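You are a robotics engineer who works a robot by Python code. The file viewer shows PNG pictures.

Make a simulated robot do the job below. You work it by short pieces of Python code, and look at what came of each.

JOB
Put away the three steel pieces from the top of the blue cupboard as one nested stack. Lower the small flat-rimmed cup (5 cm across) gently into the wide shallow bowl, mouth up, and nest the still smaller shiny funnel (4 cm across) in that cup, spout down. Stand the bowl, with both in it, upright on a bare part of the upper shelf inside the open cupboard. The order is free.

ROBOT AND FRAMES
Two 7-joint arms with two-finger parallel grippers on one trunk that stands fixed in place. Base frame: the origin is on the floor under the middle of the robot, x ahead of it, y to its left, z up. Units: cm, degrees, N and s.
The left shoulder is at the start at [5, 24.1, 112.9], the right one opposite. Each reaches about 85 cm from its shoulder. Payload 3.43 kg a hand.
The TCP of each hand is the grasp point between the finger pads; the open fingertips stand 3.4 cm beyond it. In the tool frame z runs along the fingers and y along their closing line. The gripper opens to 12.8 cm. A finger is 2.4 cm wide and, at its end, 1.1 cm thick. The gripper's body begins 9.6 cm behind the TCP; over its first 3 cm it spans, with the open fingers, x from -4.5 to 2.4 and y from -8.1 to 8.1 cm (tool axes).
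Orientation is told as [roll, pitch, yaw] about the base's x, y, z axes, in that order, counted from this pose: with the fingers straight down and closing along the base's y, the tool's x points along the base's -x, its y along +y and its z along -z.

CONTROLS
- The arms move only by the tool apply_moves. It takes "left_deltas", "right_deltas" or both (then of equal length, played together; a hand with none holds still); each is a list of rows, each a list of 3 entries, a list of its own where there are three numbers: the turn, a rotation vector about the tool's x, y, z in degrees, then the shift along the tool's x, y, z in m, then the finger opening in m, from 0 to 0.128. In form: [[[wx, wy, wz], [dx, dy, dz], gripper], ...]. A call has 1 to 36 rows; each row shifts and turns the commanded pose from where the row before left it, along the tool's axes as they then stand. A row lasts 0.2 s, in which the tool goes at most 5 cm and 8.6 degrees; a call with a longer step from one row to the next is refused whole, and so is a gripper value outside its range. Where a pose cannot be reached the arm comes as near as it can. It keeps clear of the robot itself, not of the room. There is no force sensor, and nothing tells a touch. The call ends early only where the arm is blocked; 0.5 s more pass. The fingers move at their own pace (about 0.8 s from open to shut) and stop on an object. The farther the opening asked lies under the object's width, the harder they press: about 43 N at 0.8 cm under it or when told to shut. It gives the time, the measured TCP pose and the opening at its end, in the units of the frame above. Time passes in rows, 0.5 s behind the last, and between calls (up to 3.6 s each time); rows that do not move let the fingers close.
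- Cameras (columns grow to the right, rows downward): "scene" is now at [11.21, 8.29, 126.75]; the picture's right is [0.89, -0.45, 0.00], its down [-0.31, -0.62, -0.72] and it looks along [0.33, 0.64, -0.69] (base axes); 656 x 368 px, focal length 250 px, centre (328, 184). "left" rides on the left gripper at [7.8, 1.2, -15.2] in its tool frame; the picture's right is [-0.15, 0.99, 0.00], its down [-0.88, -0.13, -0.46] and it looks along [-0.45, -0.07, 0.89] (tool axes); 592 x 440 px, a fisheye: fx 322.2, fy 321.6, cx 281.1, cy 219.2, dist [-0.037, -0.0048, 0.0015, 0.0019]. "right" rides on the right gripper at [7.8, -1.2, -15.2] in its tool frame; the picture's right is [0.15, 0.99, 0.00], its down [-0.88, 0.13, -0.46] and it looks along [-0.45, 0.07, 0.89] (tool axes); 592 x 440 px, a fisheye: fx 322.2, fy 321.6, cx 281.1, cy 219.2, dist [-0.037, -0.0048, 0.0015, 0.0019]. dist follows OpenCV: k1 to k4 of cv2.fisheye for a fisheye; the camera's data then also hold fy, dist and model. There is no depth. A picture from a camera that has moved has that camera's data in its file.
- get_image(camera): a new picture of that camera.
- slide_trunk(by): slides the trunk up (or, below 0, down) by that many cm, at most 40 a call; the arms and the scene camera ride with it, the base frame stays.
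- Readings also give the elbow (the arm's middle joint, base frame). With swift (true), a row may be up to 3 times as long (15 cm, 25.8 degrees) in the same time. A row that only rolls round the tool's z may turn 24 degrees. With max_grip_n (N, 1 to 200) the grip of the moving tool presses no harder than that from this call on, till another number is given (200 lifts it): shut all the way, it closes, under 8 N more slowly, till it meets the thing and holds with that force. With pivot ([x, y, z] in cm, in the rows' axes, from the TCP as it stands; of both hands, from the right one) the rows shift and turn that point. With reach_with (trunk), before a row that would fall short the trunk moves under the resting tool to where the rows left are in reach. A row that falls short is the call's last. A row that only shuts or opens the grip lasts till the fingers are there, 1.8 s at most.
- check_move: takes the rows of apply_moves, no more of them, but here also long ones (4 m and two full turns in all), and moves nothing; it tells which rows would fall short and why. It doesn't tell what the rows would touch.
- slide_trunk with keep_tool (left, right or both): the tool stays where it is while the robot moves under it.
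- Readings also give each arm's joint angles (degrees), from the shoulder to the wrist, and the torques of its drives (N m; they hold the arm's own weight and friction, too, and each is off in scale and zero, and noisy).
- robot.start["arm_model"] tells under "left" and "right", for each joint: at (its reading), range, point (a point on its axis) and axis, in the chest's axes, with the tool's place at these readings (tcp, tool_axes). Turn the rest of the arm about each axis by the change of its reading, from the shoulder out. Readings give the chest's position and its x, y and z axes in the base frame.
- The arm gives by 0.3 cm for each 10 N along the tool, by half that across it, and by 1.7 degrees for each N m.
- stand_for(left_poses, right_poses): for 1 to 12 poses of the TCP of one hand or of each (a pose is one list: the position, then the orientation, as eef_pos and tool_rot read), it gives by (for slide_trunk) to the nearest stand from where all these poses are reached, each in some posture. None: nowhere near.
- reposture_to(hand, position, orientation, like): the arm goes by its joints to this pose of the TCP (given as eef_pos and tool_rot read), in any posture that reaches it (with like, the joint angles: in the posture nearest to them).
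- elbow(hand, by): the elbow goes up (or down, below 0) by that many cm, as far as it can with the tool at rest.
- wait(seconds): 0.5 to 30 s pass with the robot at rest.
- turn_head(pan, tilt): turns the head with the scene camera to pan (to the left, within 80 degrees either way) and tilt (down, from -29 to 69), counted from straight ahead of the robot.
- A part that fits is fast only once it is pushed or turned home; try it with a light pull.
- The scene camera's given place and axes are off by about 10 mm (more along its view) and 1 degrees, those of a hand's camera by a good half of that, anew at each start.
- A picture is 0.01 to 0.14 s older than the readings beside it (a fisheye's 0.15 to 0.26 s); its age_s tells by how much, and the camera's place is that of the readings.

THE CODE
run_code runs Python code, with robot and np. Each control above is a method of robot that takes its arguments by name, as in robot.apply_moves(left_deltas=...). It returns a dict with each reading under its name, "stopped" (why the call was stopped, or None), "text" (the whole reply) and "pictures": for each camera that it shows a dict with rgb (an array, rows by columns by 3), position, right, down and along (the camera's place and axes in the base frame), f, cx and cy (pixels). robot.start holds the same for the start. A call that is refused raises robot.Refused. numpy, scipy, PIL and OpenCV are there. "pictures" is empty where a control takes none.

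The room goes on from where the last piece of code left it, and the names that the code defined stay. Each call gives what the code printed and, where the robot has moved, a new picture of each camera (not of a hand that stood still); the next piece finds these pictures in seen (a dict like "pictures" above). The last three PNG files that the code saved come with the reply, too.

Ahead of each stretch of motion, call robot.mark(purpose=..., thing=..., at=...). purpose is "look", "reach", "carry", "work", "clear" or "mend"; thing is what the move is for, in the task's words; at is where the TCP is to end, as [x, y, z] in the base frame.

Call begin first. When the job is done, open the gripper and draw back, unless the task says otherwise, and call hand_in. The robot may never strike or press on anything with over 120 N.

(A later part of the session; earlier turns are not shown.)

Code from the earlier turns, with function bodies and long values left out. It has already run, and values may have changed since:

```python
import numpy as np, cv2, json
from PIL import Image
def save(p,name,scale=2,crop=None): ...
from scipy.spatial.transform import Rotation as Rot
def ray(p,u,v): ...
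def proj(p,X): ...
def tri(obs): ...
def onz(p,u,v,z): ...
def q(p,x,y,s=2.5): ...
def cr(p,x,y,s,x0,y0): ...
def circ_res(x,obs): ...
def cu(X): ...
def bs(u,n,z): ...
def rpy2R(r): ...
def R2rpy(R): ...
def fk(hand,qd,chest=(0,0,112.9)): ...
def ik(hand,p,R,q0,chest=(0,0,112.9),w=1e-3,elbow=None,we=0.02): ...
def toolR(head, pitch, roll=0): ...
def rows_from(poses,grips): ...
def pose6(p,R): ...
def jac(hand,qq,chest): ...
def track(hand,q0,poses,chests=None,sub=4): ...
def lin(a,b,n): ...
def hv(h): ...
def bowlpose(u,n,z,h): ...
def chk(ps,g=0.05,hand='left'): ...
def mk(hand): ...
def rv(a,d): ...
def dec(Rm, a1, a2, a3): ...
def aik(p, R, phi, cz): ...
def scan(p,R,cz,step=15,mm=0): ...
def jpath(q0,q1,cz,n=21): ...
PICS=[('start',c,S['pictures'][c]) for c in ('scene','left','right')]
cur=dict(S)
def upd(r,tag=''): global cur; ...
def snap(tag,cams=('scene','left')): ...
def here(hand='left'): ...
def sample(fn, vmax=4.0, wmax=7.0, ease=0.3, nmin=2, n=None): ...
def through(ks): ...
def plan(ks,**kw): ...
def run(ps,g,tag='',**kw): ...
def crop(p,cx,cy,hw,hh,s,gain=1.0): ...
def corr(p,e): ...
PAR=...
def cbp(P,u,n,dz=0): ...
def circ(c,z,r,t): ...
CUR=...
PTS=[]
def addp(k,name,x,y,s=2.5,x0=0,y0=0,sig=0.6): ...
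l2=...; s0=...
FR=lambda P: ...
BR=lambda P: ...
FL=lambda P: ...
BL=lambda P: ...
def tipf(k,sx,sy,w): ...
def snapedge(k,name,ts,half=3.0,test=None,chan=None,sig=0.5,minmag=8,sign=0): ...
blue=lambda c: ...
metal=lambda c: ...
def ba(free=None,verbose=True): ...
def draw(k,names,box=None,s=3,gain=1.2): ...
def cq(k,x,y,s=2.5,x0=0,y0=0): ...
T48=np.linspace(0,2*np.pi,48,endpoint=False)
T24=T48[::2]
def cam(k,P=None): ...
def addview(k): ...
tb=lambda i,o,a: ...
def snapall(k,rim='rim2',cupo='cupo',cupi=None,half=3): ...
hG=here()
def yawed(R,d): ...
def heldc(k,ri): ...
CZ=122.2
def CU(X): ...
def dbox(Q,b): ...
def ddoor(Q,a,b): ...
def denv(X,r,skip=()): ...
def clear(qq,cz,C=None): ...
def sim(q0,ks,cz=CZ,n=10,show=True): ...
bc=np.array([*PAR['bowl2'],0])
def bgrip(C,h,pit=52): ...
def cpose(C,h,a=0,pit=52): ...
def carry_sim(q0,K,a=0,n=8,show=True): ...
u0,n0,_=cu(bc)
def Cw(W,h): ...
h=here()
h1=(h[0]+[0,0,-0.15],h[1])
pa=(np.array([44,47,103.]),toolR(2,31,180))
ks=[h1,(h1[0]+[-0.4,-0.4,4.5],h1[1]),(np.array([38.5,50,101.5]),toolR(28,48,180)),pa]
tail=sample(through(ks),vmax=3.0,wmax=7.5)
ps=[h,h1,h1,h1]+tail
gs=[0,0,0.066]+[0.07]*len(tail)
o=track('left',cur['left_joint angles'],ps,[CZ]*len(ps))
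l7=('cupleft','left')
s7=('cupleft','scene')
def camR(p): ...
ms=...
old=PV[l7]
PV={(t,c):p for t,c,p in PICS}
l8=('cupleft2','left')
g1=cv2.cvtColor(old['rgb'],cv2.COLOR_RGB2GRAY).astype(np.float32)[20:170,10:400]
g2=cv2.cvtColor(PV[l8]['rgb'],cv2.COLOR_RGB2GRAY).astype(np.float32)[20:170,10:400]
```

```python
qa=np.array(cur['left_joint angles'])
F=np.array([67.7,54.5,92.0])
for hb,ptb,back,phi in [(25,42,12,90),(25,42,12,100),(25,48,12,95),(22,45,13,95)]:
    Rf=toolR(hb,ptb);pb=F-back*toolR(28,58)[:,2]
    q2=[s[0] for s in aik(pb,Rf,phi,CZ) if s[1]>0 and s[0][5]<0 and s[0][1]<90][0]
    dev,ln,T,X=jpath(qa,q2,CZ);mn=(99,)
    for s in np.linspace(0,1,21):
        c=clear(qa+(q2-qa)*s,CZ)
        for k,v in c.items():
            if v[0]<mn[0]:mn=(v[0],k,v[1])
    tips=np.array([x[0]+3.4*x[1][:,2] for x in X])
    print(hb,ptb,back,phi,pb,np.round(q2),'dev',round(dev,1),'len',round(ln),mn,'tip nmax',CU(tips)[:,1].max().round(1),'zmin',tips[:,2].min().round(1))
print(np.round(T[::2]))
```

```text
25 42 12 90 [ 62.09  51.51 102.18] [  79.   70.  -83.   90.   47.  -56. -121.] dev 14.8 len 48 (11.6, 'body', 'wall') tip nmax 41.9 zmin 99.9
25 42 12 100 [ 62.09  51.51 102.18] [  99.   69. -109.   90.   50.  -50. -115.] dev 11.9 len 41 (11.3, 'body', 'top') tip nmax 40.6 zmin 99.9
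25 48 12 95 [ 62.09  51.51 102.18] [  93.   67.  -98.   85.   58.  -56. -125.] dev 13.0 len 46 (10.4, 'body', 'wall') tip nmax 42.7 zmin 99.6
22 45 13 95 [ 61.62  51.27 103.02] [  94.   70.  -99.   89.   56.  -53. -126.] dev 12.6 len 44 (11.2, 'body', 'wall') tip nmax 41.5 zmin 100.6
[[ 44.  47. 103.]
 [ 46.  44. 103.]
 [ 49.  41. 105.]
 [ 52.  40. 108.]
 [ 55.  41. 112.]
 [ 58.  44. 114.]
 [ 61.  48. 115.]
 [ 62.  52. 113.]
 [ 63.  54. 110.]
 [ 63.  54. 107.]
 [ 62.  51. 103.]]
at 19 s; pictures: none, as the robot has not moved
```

```python
Rf=toolR(24,45);pb=np.array([58.5,48.5,103.])
q2=[s[0] for s in aik(pb,Rf,96,CZ) if s[1]>0 and s[0][5]<0 and s[0][1]<90][0]
dev,ln,T,X=jpath(qa,q2,CZ)
tips=np.array([x[0]+x[1]@[0,sy*4.6,3.4] for x in X for sy in(1,-1)]);print(np.round(q2),dev,ln,CU(tips)[:,1].max(),tips[:,2].min())
robot.mark(purpose='reach',thing='small shiny funnel',at=[66.6,53.9,94.3])
try:
    r=robot.reposture_to(hand='left',position=[float(x) for x in pb],orientation=[float(x) for x in R2rpy(Rf)],like=[float(x) for x in q2]);upd(r,'to funnel 1')
    P9=snap('fun1');PV={(t,c):p for t,c,p in PICS};l9=('fun1','left');s9=('fun1','scene')
    Image.fromarray(draw(l9,['rim2','funo','back'],s=2.5)).save('a.png')
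except robot.Refused as e: print('refused',e)
```

```text
[  98.   73. -104.  100.   51.  -58. -115.] 14.06254648557534 45.38141830473768 39.7939535640344 99.52746479962728
to funnel 1 stopped: None
t: 24.6
left_eef_pos: [58.59, 48.61, 103.04]
left_tool_rot: [0.1, 45.2, -155.9]
left_width: 7.04
left_joint angles: [92.1, 73.7, -97.4, 100.4, 49.8, -59.0, -116.0]
left_joint torques: [7.26, -0.64, 7.43, 0.14, -0.81, 0.43, 0.0]
left_elbow: [15.76, 53.47, 122.86]
right_eef_pos: [37.14, 3.14, 126.41]
right_tool_rot: [-0.1, 0.0, 0.1]
right_width: 12.79
right_joint angles: [115.7, 2.2, -69.4, 76.8, -67.5, 115.0, -95.6]
right_joint torques: [9.24, 2.36, 4.98, -1.96, -0.05, -0.01, 0.0]
right_elbow: [32.62, -23.44, 136.3]
trunk travel left (down, up): [-39.5, 0.6]
chest position: [-0.02, 0.05, 122.4]
chest axes: [[1.0, 0.0, 0.0001], [0.0, 1.0, -0.0001], [-0.0001, 0.0001, 1.0]]
head pan, tilt: [63.1, 44.0]
at 25 s; pictures: scene, left, a.png
```

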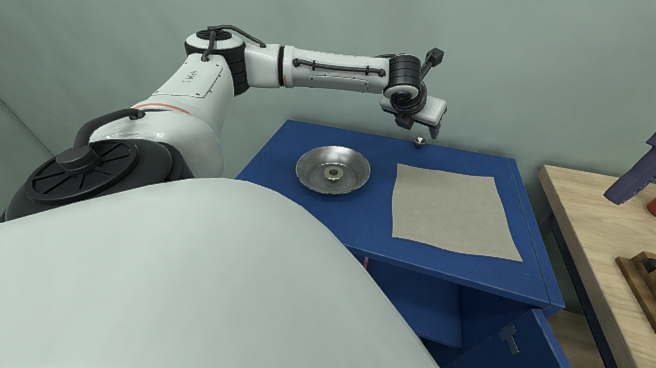

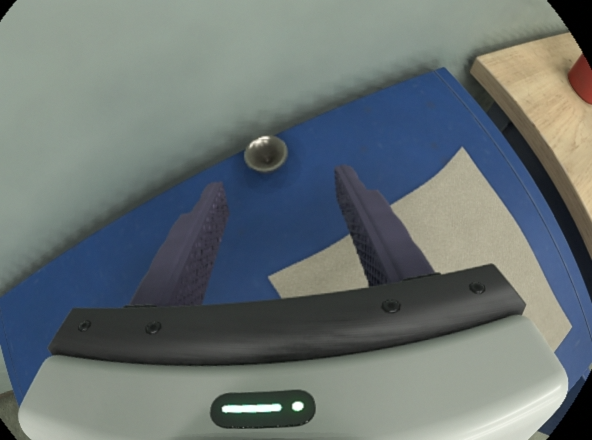

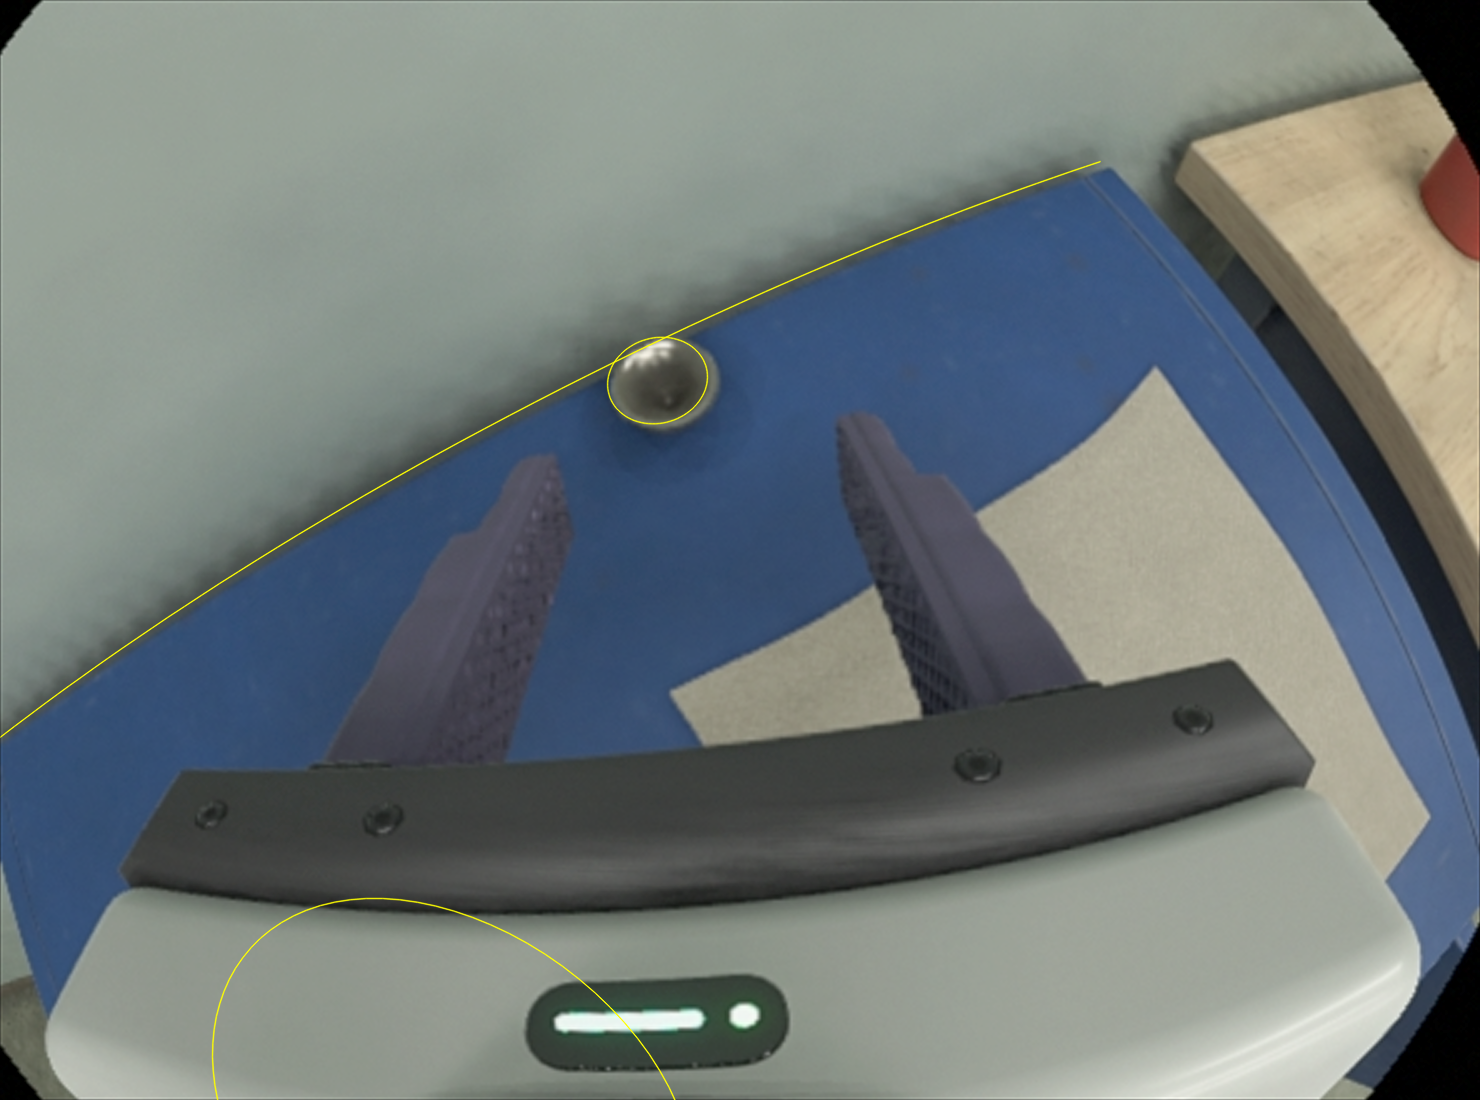

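```python
# rebuild the priors with looser per-view errors for the hand camera
PRI=[lambda P:np.array([(P[c][2]-P['cb'][3]-0.15)/0.15 for c in('cFL','cFR','cBL','cBR')]),lambda P:(P['bowl'][4:]-[90.0,6.55])/.1,
     lambda P:np.array([P['held'][1]/0.03,((hG[0]+hG[1]@P['held'])[2]-P['cup'][2])/0.05])]
def vp(nm,st,sr): PRI.append(lambda P,nm=nm:P[nm]/([st]*3+[sr]*3))
for nm in [k for k in PAR if k.startswith('v_')]: vp(nm,*((.11,.18) if 'cup' in nm and 'left' in nm else (.08,.12)))
def addview(k,st=.08,sr=.12):
    nm='v_%s_%s'%k
    if nm not in PAR: PAR[nm]=np.zeros(6);vp(nm,st,sr)
addview(l8,.12,.25);addview(l9);addview(s9)
for k,nm,x,y in [(l9,'cBL',669,692),(l9,'cBR',1157,366),(l9,'cFR',1430,817),(l9,BR,1110,168),(l8,'cFL',47,147),(l8,'cBL',757,240),(l8,'cFR',94,412),(l8,'cBR',495,415),(l8,BR,574,444)]: addp(k,nm,x,y,sig=.7)
addp(l9,tipf(l9,1,-1,7.04),555,454,sig=1);addp(l9,tipf(l9,1,1,7.04),836,417,sig=1)
fc=lambda P:P['fun'][:3]
addp(l8,fc,603,618,20,300,116,sig=.5);addp(l2,fc,1118-768,465,16,4,184,sig=.6)
addp(s0,fc,965-640,225,16,408,98,sig=.5)
PAR['bowl3']=PAR['bowl2']+[-.3,.4]
CUR['rim3']=lambda P,t:circ(P['bowl3'],P['bowl'][2],P['bowl'][3],t)
PAR['cup3']=np.array([*PAR['bowl3'],92.1])
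CUR['c3i']=lambda P,t:circ(P['cup3'],P['cup3'][2],P['cup'][4],t);CUR['c3o']=lambda P,t:circ(P['cup3'],P['cup3'][2],P['cup'][3],t)
PRI.append(lambda P:np.array([(P['cup3'][2]-P['cup'][2]-0.3)/0.1]))
for it in range(2):
    hf=6 if it==0 else 2.5
    snapall(l9,None,None,None,half=hf);snapall(l8,'rim3',None,None,half=hf);snapall(s9,'rim3',None,None,half=3)
    print(snapedge(l9,'funo',T24,half=hf,test=lambda i,o,a:blue(o),chan=[1,.3,-.8],sign=-1,sig=.6),snapedge(s9,'c3i',T24[::2],half=2.5,sign=1,minmag=4,sig=.7))
    ba(verbose=it)
Image.fromarray(np.hstack([draw(l9,['funo','back'],(265,155,32,32),12,1.3),draw(l8,['funo','back'],(330,140,32,32),12,1.3)])).save('a.png')
```

```text
('fun1', 'left') 0 [42, 6, 10] 0 0
('cupleft2', 'left') 14 [38, 0, 47] 0 0
('fun1', 'scene') 48 [24, 18, 17] 0 0
16 11
('fun1', 'left') 0 [42, 6, 9] 0 0
('cupleft2', 'left') 24 [37, 0, 47] 0 0
('fun1', 'scene') 48 [24, 18, 17] 0 0
17 10
left [-0.04  0.36 -0.29  0.21  0.44 -0.27] +- [0.05 0.07 0.11 0.09 0.08 0.08]
right [-0.11  0.45 -0.17 -0.03  0.2   0.43] +- [0.16 0.17 0.18 0.13 0.16 0.14]
scene [ 0.95 -0.1   0.57  0.35 -0.02 -0.22] +- [0.11 0.1  0.12 0.08 0.09 0.09]
cb [57.84  4.66 44.99 89.45 75.19 45.04] +- [0.13 0.11 0.08 0.11 0.12 0.11]
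bowl [34.79 57.69 93.85  9.77 90.    6.55] +- [0.06 0.06 0.11 0.02 0.1  0.1 ]
cup [36.83 84.29 91.85  2.69  1.27] +- [0.09 0.11 0.13 0.02 0.01]
fun [67.52 54.26 92.15  2.13] +- [0.1  0.06 0.13 0.02]
cFL [39.24 30.48 89.74] +- [0.1  0.09 0.13]
cFR [59.24 13.76 89.68] +- [0.12 0.11 0.14]
cBL [56.44 50.54 89.66] +- [0.1  0.07 0.13]
cBR [76.6  33.73 89.64] +- [0.16 0.1  0.14]
sFR [57.84  8.93 47.74] +- [0.62 0.15 1.23]
sFL [ 9.11 58.15 47.12] +- [0.23 0.56 1.13]
tip [1.18 3.36] +- [0.02 0.09]
v_start_scene [-0.01 -0.01  0.01 -0.02 -0.01  0.  ] +- [0.07 0.07 0.06 0.07 0.07 0.07]
v_up_scene [-0.02 -0.   -0.01 -0.01  0.   -0.04] +- [0.07 0.07 0.06 0.07 0.07 0.08]
v_cup2_scene [ 0.03  0.02 -0.    0.03  0.    0.02] +- [0.07 0.07 0.06 0.07 0.07 0.08]
v_start_left [ 0.01  0.03 -0.05 -0.08  0.03  0.13] +- [0.07 0.08 0.08 0.09 0.08 0.09]
v_up_left [-0.02 -0.   -0.09 -0.    0.06 -0.  ] +- [0.07 0.07 0.09 0.08 0.08 0.08]
v_cup1_left [-0.    0.18 -0.25  0.22 -0.26 -0.09] +- [0.06 0.07 0.08 0.13 0.11 0.08]
v_cup2_left [ 0.01  0.04  0.   -0.03  0.02 -0.05] +- [0.07 0.07 0.09 0.15 0.13 0.09]
v_start_right [-0.    0.01 -0.03  0.04  0.04 -0.03] +- [0.07 0.07 0.07 0.1  0.1  0.1 ]
v_up_right [-0.    0.    0.02 -0.04 -0.03  0.05] +- [0.07 0.07 0.07 0.1  0.09 0.1 ]
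bowl2 [36.6 52.6] +- [0.07 0.06]
v_cupgrip_left [ 0.2  -0.04  0.14 -0.03  0.15  0.03] +- [0.07 0.07 0.12 0.15 0.16 0.11]
v_cupover_left [-0.05 -0.01  0.04 -0.14  0.04 -0.04] +- [0.06 0.06 0.07 0.09 0.09 0.08]
v_cupover_scene [0.01 0.   0.   0.02 0.01 0.04] +- [0.07 0.07 0.06 0.07 0.07 0.09]
held [-0.01 -0.02  1.9 ] +- [0.07 0.03 0.18]
v_cupleft2_left [ 0.03 -0.19  0.05  0.25  0.16  0.12] +- [0.08 0.09 0.08 0.1  0.12 0.08]
v_fun1_left [-0.06 -0.02  0.12  0.05 -0.13 -0.09] +- [0.06 0.06 0.07 0.1  0.12 0.08]
v_fun1_scene [-0.01 -0.02  0.01 -0.02 -0.01 -0.04] +- [0.07 0.07 0.06 0.07 0.07 0.09]
bowl3 [36.26 53.01] +- [0.09 0.07]
cup3 [36.37 52.85 92.15] +- [0.14 0.19 0.16]
at 25 s; pictures: a.png
```

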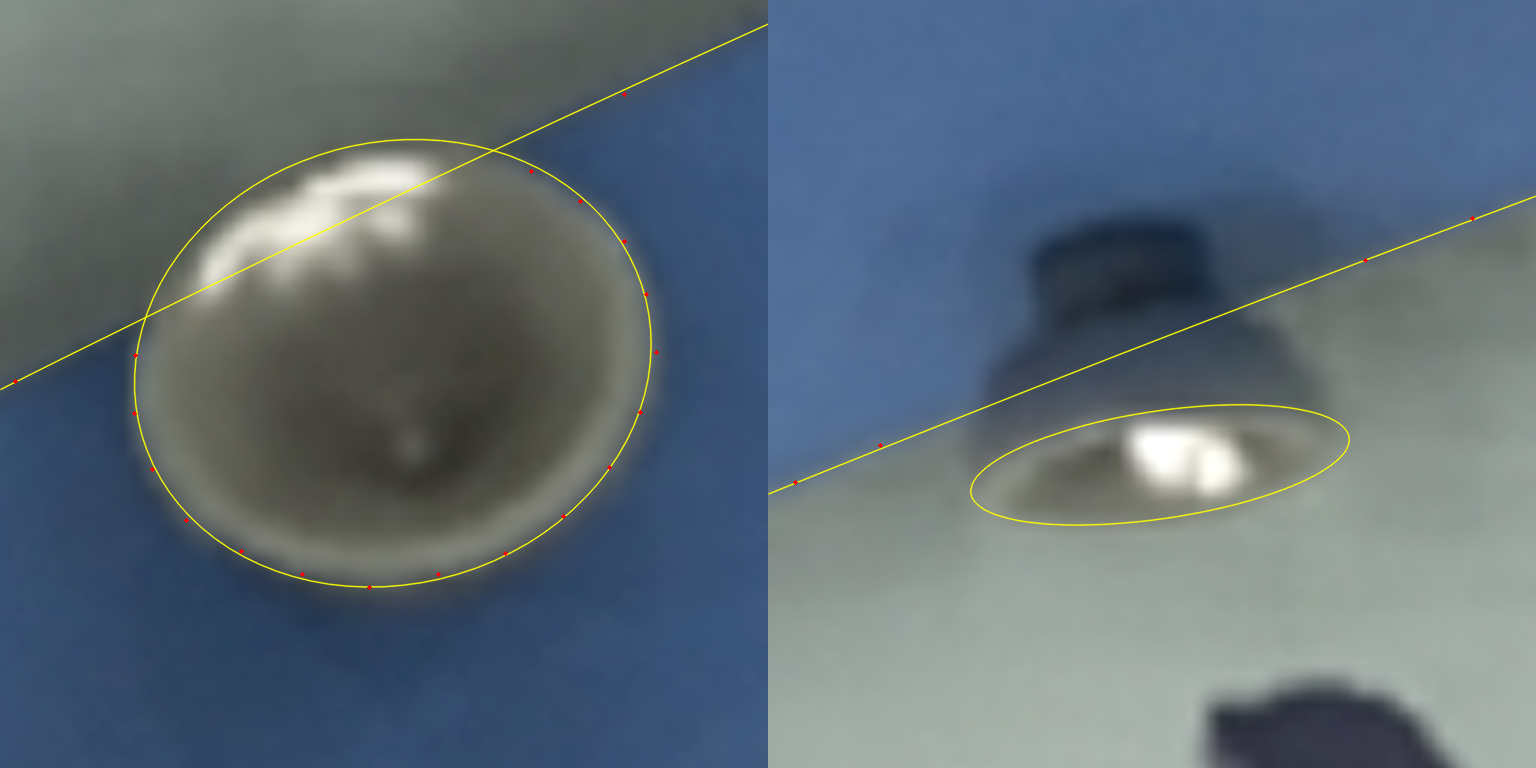

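```python
Rf=toolR(34,58);ft=np.array([-0.2,0,2.65])
Gf=PAR['fun'][:3]-Rf@ft
pre=Gf-3.0*Rf[:,2]
ps=plan([(pre,Rf)],vmax=2.6);n=len(ps)-1;ps+=[ps[-1]]
print(Gf,chk(ps+[(Gf,Rf)]))
o=track('left',cur['left_joint angles'],ps+[(Gf,Rf)],[CZ]*(len(ps)+1));print(np.round(o[-1][0]),clear(o[-1][0],CZ))
robot.mark(purpose='reach',thing='small shiny funnel',at=[float(x) for x in Gf])
r=run(ps,list(np.linspace(0.066,0.06,n))+[0.06],'to funnel 2')
P10=snap('fun2');PV={(t,c):p for t,c,p in PICS};l10=('fun2','left');s10=('fun2','scene')
Image.fromarray(draw(l10,['funo','back'],(280,190,110,90),6,1.3)).save('a.png')
```

```text
[66.5  53.57 94.5 ] every row is in reach
[  85.   49.  -97.   53.   71.  -55. -133.] {'up': (23.6, 'top'), 'fore': (13.3, 'wall'), 'wr': (9.9, 'wall'), 'body': (7.2, 'wall'), 'cam': (5.0, 'wall')}
to funnel 2 stopped: None
t: 26.3
left_eef_pos: [65.06, 52.65, 96.98]
left_tool_rot: [0.1, 31.8, -146.2]
left_width: 6.05
left_joint angles: [88.9, 53.3, -99.3, 61.5, 69.9, -58.3, -129.4]
left_joint torques: [10.39, 0.87, 5.96, -0.18, -0.57, 0.48, 0.03]
left_elbow: [25.4, 47.92, 121.5]
right_eef_pos: [37.16, 3.13, 126.41]
right_tool_rot: [-0.1, 0.0, 0.1]
right_width: 12.79
right_joint angles: [115.8, 2.2, -69.4, 76.8, -67.5, 115.0, -95.6]
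right_joint torques: [8.93, 1.87, 5.04, -2.16, -0.05, 0.01, 0.0]
right_elbow: [32.62, -23.44, 136.3]
left joints allow a turn about the tool's z of: [40.0, -310.0]
trunk travel left (down, up): [-39.5, 0.6]
chest position: [-0.0, 0.04, 122.4]
chest axes: [[1.0, 0.0, -0.0001], [0.0, 1.0, 0.0], [0.0001, 0.0, 1.0]]
head pan, tilt: [63.1, 44.0]
aim [65.18 52.68 97.05] err [-0.12 -0.03 -0.07] [-0.18  0.12 -0.25]
at 26 s; pictures: scene, left, a.png
```

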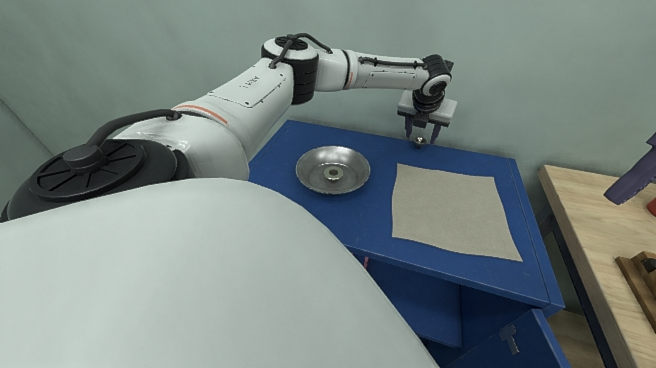

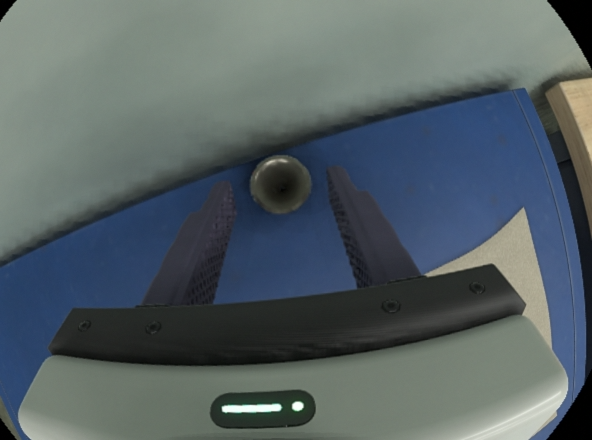

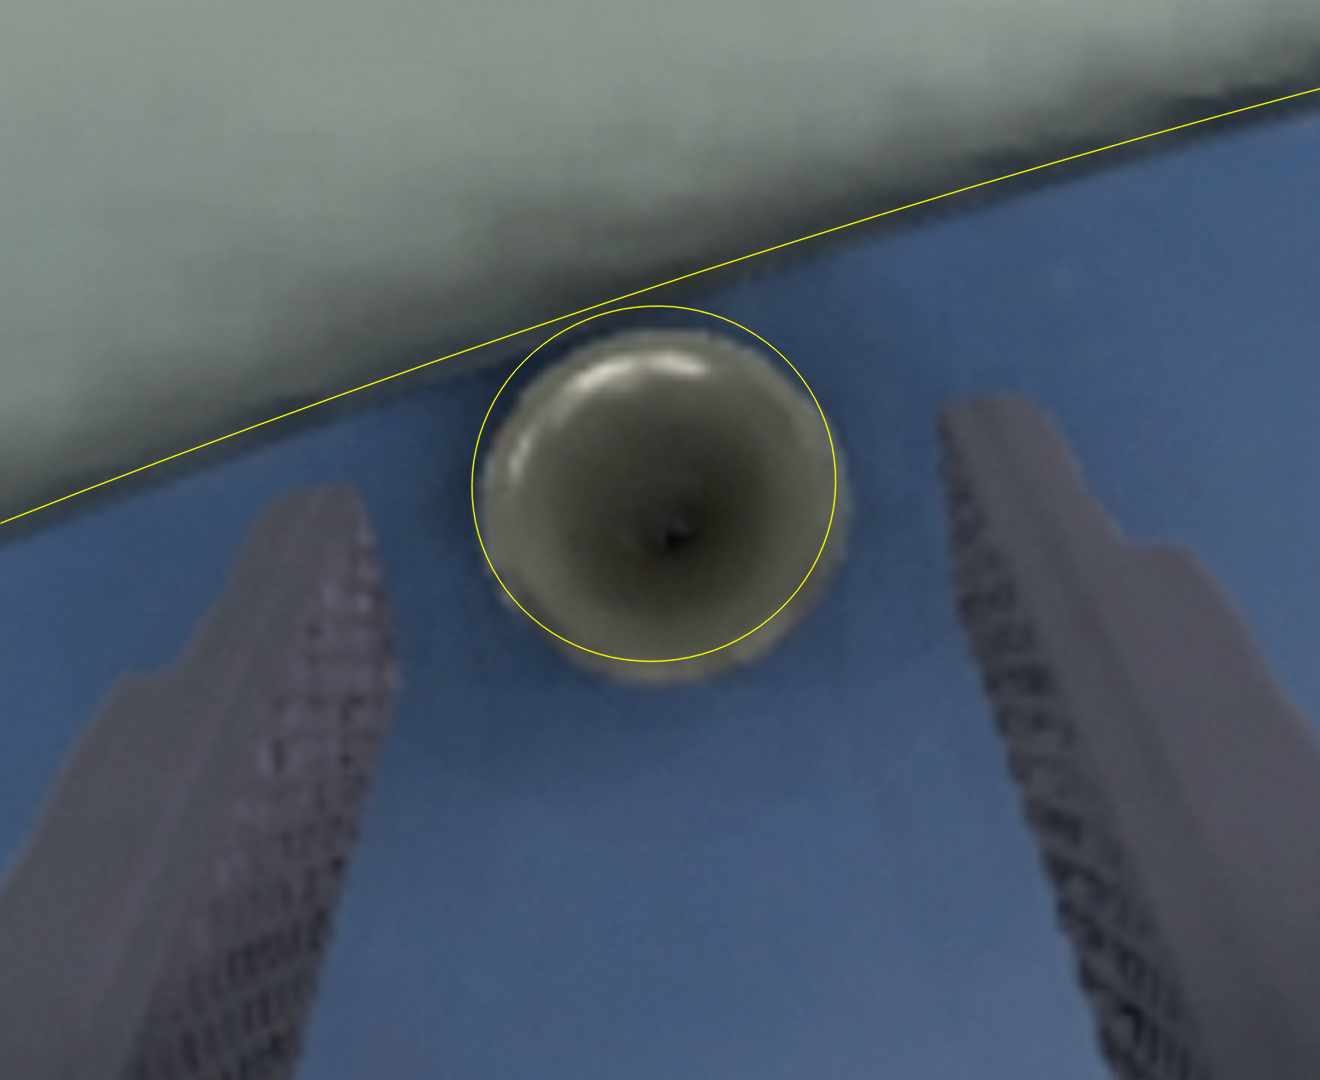

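```python
ms=[(p['tcp'][1].T@(p['position']-p['tcp'][0]),p['tcp'][1].T@camR(p)) for t,c,p in PICS if c=='left' and p.get('tcp') is not None]
for m in ms[-3:]: print(m[0],Rot.from_matrix(m[1]).as_rotvec(degrees=True))
Mt=np.mean([m[0] for m in ms],0);MR=Rot.from_matrix([m[1] for m in ms]).mean().as_matrix();print(Mt)
def toolcam():
    p=dict(PV[l10]);p['position']=Mt;p['right'],p['down'],p['along']=MR.T;return corr(p,PAR['left'])
addview(l10,.15,.2);addview(s10)
addp(l10,'cBR',524,207,s=1,sig=1);addp(l10,BR,525,88,s=1,sig=1)
addp(l10,tipf(l10,1,-1,6.05),357,487,6,170,100,sig=1);addp(l10,tipf(l10,1,1,6.05),938,408,6,170,100,sig=1);addp(l10,tipf(l10,-1,-1,6.05),402,680,6,170,100,sig=1)
# fingertip points do not depend on the pose readings: take them in the tool frame
tips=[(1,-1,7.98,510,178,12,173,168),(-1,-1,7.98,598,565,12,173,168),(1,1,7.98,958-768,155,12,326,153),(-1,1,7.98,985-768,565,12,326,153),(1,-1,7.04,555,454,2.5,0,0),(1,1,7.04,836,417,2.5,0,0),(1,-1,6.05,357,487,6,170,100),(1,1,6.05,938,408,6,170,100),(-1,-1,6.05,402,680,6,170,100)]
PTS[:]=[x for x in PTS if 'tipf' not in x[1].__qualname__]
_tc=dict(PV[l10]);_tc['position']=Mt;_tc['right'],_tc['down'],_tc['along']=MR.T
def tipres(P):
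    c=corr(_tc,P['left']);return np.concatenate([(proj(c,[P['tip'][0]*sx,w/2*sy,P['tip'][1]])[0]-[(x+.5)/s-.5+x0,(y+.5)/s-.5+y0])/0.9 for sx,sy,w,x,y,s,x0,y0 in tips])
PRI.append(tipres)
for it in range(2):
    hf=7 if it==0 else 2.5
    snapall(l10,None,None,None,half=hf)
    print(snapedge(l10,'funo',T48,half=hf,test=lambda i,o,a:blue(o),chan=[1,.3,-.8],sign=-1,sig=.7))
    ba(verbose=it)
print('tip residuals',tipres(PAR))
def rel(k,X):
    # world point -> tool frame, by way of the fitted camera pose of view k
    c=cam(k);t=toolcam();return t['position']+camR(t)@(camR(c).T@(X-c['position']))
h=here();print('funnel in tool: by camera',rel(l10,PAR['fun'][:3]),'by readings',h[1].T@(PAR['fun'][:3]-h[0]))
Image.fromarray(draw(l10,['funo','back'],(280,190,110,90),6,1.3)).save('a.png')
```

```text
[  7.82   1.22 -15.17] [-20.14 -23.19  96.38]
[  7.66   1.23 -15.17] [-20.01 -23.22  96.37]
[  7.67   1.29 -15.11] [-19.94 -23.29  96.31]
[  7.74   1.16 -15.15]
('fun2', 'left') 0 [3, 4, 7] 0 0
46
('fun2', 'left') 0 [3, 4, 8] 0 0
48
left [-0.08  0.39 -0.31  0.16  0.44 -0.32] +- [0.03 0.06 0.1  0.09 0.08 0.08]
right [-0.12  0.41 -0.19 -0.05  0.22  0.39] +- [0.16 0.17 0.18 0.13 0.16 0.15]
scene [ 0.94 -0.09  0.54  0.35 -0.04 -0.25] +- [0.12 0.1  0.12 0.08 0.09 0.09]
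cb [57.78  4.65 45.02 89.52 75.11 44.99] +- [0.14 0.11 0.09 0.12 0.13 0.11]
bowl [34.71 57.6  93.92  9.75 90.    6.55] +- [0.07 0.06 0.11 0.02 0.1  0.1 ]
cup [36.76 84.21 91.89  2.68  1.27] +- [0.09 0.11 0.13 0.02 0.01]
fun [67.34 54.15 92.31  2.1 ] +- [0.1  0.08 0.13 0.01]
cFL [39.19 30.43 89.81] +- [0.11 0.09 0.13]
cFR [59.16 13.74 89.75] +- [0.13 0.11 0.14]
cBL [56.34 50.47 89.74] +- [0.1  0.07 0.13]
cBR [76.47 33.68 89.73] +- [0.15 0.1  0.14]
sFR [57.77  8.92 47.89] +- [0.61 0.16 1.21]
sFL [ 9.08 58.03 47.25] +- [0.23 0.56 1.12]
tip [1.16 3.37] +- [0.02 0.09]
v_start_scene [-0.01 -0.    0.   -0.01 -0.   -0.  ] +- [0.07 0.07 0.06 0.07 0.07 0.07]
v_up_scene [-0.02  0.   -0.01 -0.01  0.   -0.04] +- [0.07 0.07 0.06 0.07 0.07 0.08]
v_cup2_scene [0.03 0.01 0.   0.02 0.   0.02] +- [0.07 0.07 0.06 0.07 0.07 0.08]
v_start_left [ 0.    0.01 -0.06 -0.03  0.03  0.13] +- [0.07 0.07 0.08 0.08 0.08 0.09]
v_up_left [-0.03 -0.02 -0.09  0.06  0.06 -0.  ] +- [0.07 0.07 0.09 0.08 0.08 0.08]
v_cup1_left [ 0.04  0.05 -0.41  0.15 -0.28 -0.08] +- [0.07 0.07 0.08 0.11 0.11 0.08]
v_cup2_left [ 0.04 -0.03 -0.04  0.02  0.04 -0.03] +- [0.06 0.08 0.1  0.14 0.13 0.09]
v_start_right [-0.    0.01 -0.03  0.03  0.04 -0.03] +- [0.07 0.07 0.07 0.1  0.1  0.1 ]
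v_up_right [-0.    0.    0.02 -0.04 -0.03  0.05] +- [0.07 0.07 0.07 0.1  0.1  0.1 ]
bowl2 [36.53 52.53] +- [0.07 0.07]
v_cupgrip_left [ 0.22 -0.08  0.11  0.02  0.17  0.1 ] +- [0.06 0.07 0.11 0.16 0.16 0.11]
v_cupover_left [-0.03 -0.04 -0.03 -0.09  0.06 -0.  ] +- [0.05 0.06 0.06 0.09 0.09 0.08]
v_cupover_scene [0.01 0.   0.   0.02 0.01 0.04] +- [0.07 0.07 0.06 0.07 0.07 0.09]
held [ 0.03 -0.02  1.82] +- [0.08 0.03 0.18]
v_cupleft2_left [ 0.   -0.17  0.03  0.3   0.16  0.17] +- [0.08 0.09 0.08 0.1  0.12 0.08]
v_fun1_left [-0.03  0.    0.07  0.07 -0.11 -0.06] +- [0.06 0.07 0.06 0.1  0.1  0.07]
v_fun1_scene [-0.   -0.02  0.01 -0.02 -0.01 -0.03] +- [0.07 0.07 0.06 0.07 0.07 0.09]
bowl3 [36.21 52.93] +- [0.09 0.07]
cup3 [36.32 52.8  92.19] +- [0.14 0.19 0.16]
v_fun2_left [-0.05 -0.18  0.02 -0.1  -0.02 -0.3 ] +- [0.07 0.1  0.07 0.15 0.12 0.14]
v_fun2_scene [0. 0. 0. 0. 0. 0.] +- [0.08 0.08 0.08 0.12 0.12 0.12]
tip residuals [ 0.19  0.24  0.46  0.46 -0.79  0.46 -0.65  0.08  0.64  0.23 -0.89  0.23  0.8  -0.41 -0.48  0.04  0.29  0.29]
funnel in tool: by camera [-0.19 -0.02  5.27] by readings [-0.14  0.02  5.4 ]
at 26 s; pictures: a.png
```

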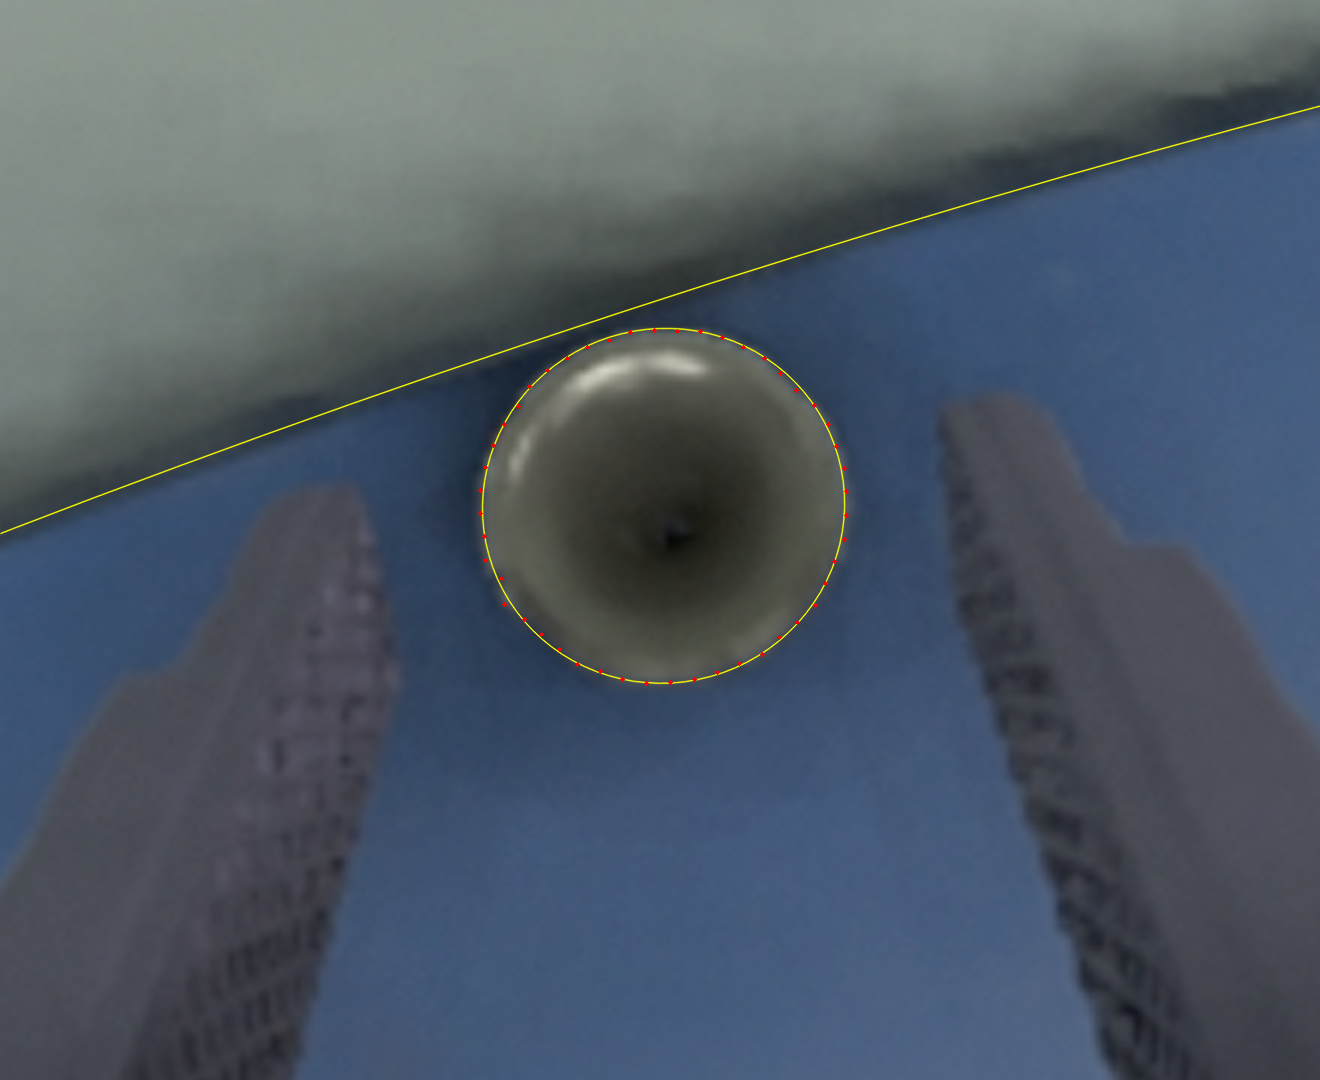

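```python
h=here()
Gf=h[0]+h[1]@np.array([0.0,-0.02,2.75])
ps=[h]+[(h[0]+(Gf-h[0])*s,h[1]) for s in (0.25,0.6,0.87,1.0,1.0,1.0)]
robot.mark(purpose='reach',thing='small shiny funnel',at=[float(x) for x in Gf])
r=run(ps,[0.056,0.054,0.052,0.052,0.052,0.0],'grip funnel',max_grip_n=15)
P11=snap('fungrip');PV={(t,c):p for t,c,p in PICS};l11=('fungrip','left');s11=('fungrip','scene')
Image.fromarray(draw(l11,['funo'],(280,200,70,60),9,1.3)).save('a.png')
Image.fromarray(crop(PV[s11],422,130,30,25,16,1.3)).save('b.png')
```

```text
grip funnel stopped: None
t: 29.5
left_eef_pos: [66.22, 53.41, 94.67]
left_tool_rot: [0.0, 31.7, -145.9]
left_width: 4.18
left_joint angles: [85.6, 49.7, -98.5, 53.9, 71.5, -55.1, -132.5]
left_joint torques: [10.59, 1.24, 5.53, -0.38, -0.36, 0.61, -0.02]
left_elbow: [26.53, 46.36, 120.51]
right_eef_pos: [37.14, 3.13, 126.41]
right_tool_rot: [-0.1, 0.0, 0.1]
right_width: 12.79
right_joint angles: [115.7, 2.2, -69.4, 76.8, -67.5, 115.0, -95.6]
right_joint torques: [9.22, 2.24, 5.01, -2.02, -0.07, 0.01, -0.01]
right_elbow: [32.62, -23.44, 136.3]
left joints allow a turn about the tool's z of: [40.0, -310.0]
trunk travel left (down, up): [-39.5, 0.6]
chest position: [-0.01, 0.04, 122.4]
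chest axes: [[1.0, 0.0, 0.0], [0.0, 1.0, 0.0], [0.0, 0.0, 1.0]]
head pan, tilt: [63.1, 44.0]
aim [66.26 53.47 94.64] err [-0.04 -0.06  0.03] [0.01 0.13 0.35]
at 30 s; pictures: scene, left, a.png, b.png
```

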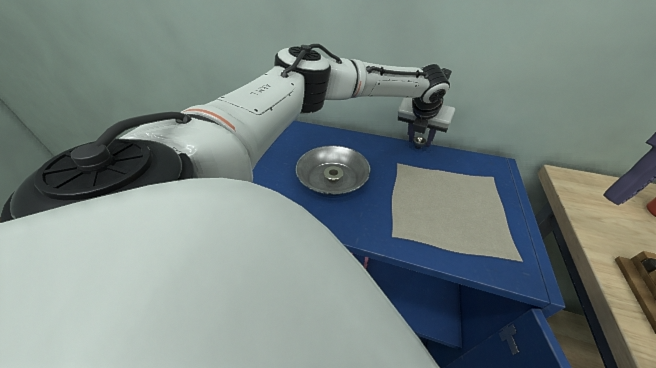

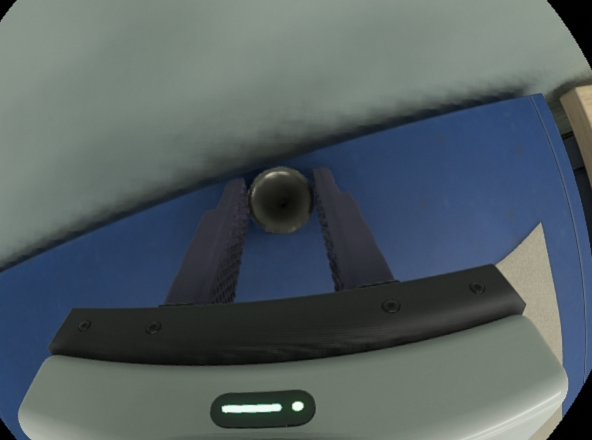

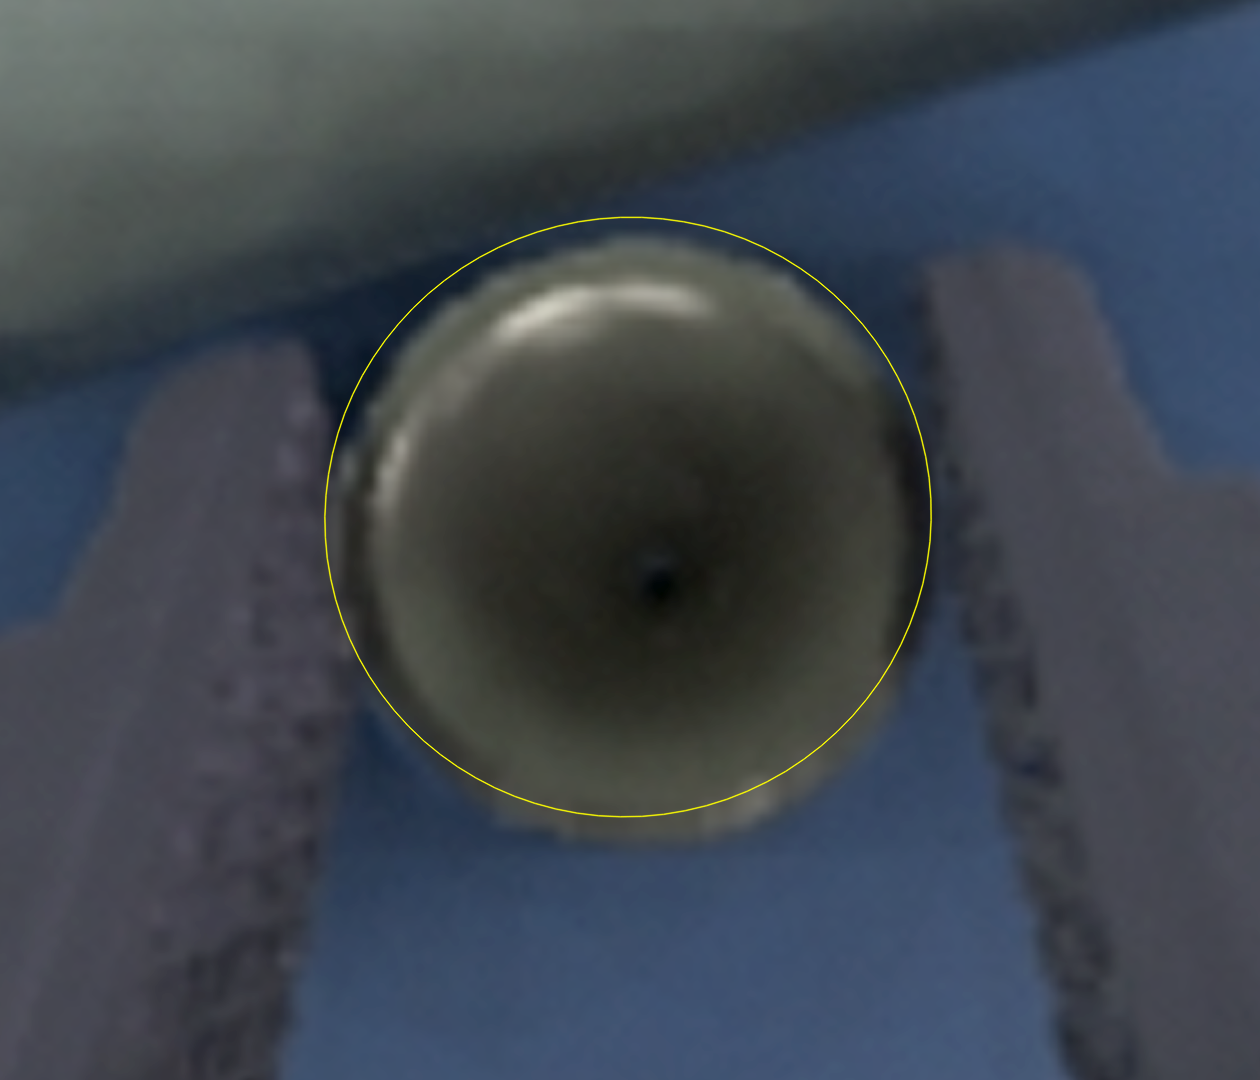

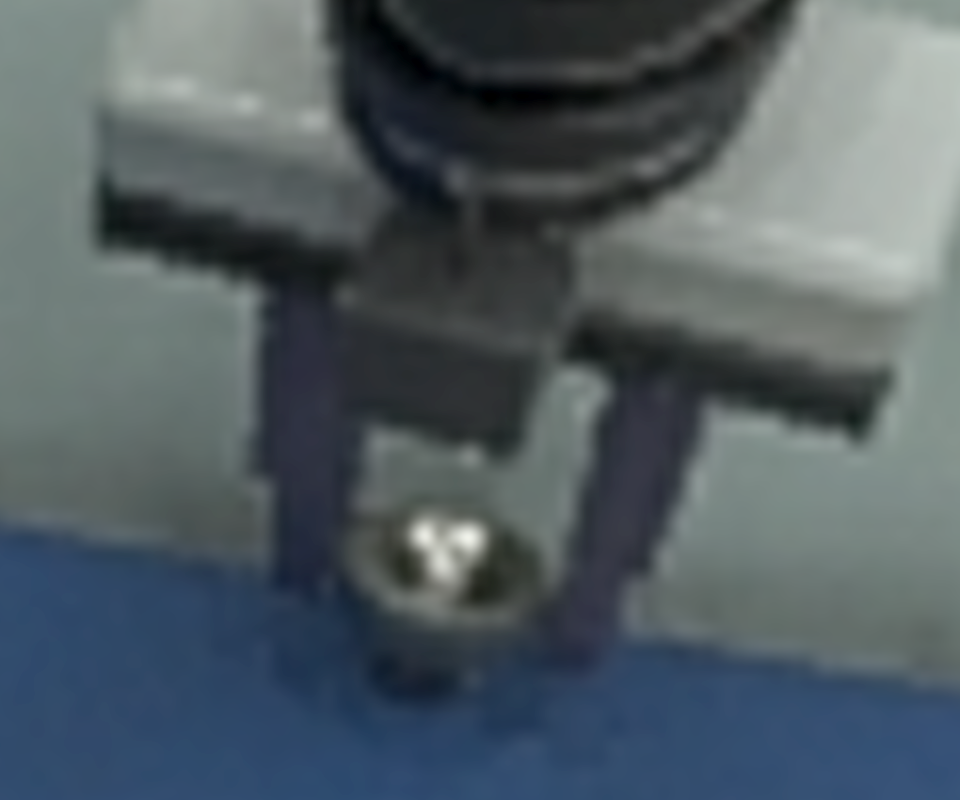

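```python
hF=here();ft=np.array([-0.25,0,2.6])
c3=PAR['cup3'].copy()
seat=c3+[0,0,1.4]           # funnel rim centre when nested
Gn=seat-hF[1]@ft
stop=Gn+3.6*hv(34)+[0,0,4.2]
ps=plan([(hF[0]+[-0.8,-0.6,3.0],hF[1]),([53,53.8,101.5],hF[1]),(stop+[4,0,1.0],hF[1]),(stop,hF[1])],vmax=2.8);ps+=[ps[-1]]
print(Gn,stop,len(ps),chk(ps+[(Gn,hF[1])]))
o=track('left',cur['left_joint angles'],ps+[(Gn,hF[1])],[CZ]*(len(ps)+1))
for x in o[::3]+[o[-1]]:print(np.round(x[0]),np.round(x[2]))
robot.mark(purpose='carry',thing='small shiny funnel',at=[float(x) for x in Gn])
r=run(ps,0.0,'funnel over bowl')
P12=snap('funover');PV={(t,c):p for t,c,p in PICS};l12=('funover','left');s12=('funover','scene')
Image.fromarray(draw(l12,['rim3','c3i','c3o'],s=2.5,gain=1.3)).save('a.png')
```

```text
[35.37 52.16 95.93] [ 38.35  54.17 100.13] 17 every row is in reach
[  86.   50.  -99.   54.   71.  -55. -133.] [ 26.  47. 120.]
[  90.   54.  -98.   62.   70.  -60. -130.] [ 25.  48. 122.]
[  95.   69.  -99.   84.   67.  -66. -125.] [ 18.  52. 123.]
[  97.   83.  -99.  102.   64.  -70. -122.] [ 11.  55. 123.]
[  97.   98.  -98.  116.   62.  -71. -122.] [  3.  55. 122.]
[  96.  105.  -99.  123.   61.  -70. -123.] [ -1.  55. 121.]
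[  93.  109. -106.  129.   52.  -64. -116.] [ -3.  54. 121.]
funnel over bowl stopped: None
t: 32.8
left_eef_pos: [38.42, 54.23, 100.13]
left_tool_rot: [0.0, 31.8, -146.0]
left_width: 4.18
left_joint angles: [93.4, 104.9, -96.6, 122.7, 61.1, -69.0, -122.5]
left_joint torques: [2.53, -1.32, 7.04, 0.44, -0.64, 0.58, -0.05]
left_elbow: [-0.86, 54.81, 121.46]
right_eef_pos: [37.13, 3.14, 126.43]
right_tool_rot: [-0.1, 0.0, 0.1]
right_width: 12.79
right_joint angles: [116.1, 2.0, -69.3, 76.2, -67.4, 115.3, -95.8]
right_joint torques: [9.01, 2.33, 4.84, -1.82, -0.1, -0.04, 0.01]
right_elbow: [32.66, -23.25, 136.21]
left joints allow a turn about the tool's z of: [50.0, -300.0]
trunk travel left (down, up): [-39.5, 0.6]
chest position: [-0.05, -0.04, 122.12]
chest axes: [[1.0, -0.0001, 0.0002], [0.0001, 1.0, -0.0001], [-0.0002, 0.0001, 1.0]]
head pan, tilt: [63.1, 44.0]
aim [ 38.35  54.17 100.13] err [ 0.07  0.06 -0.  ] [ 0.06 -0.08 -0.1 ]
at 33 s; pictures: scene, left, a.png
```

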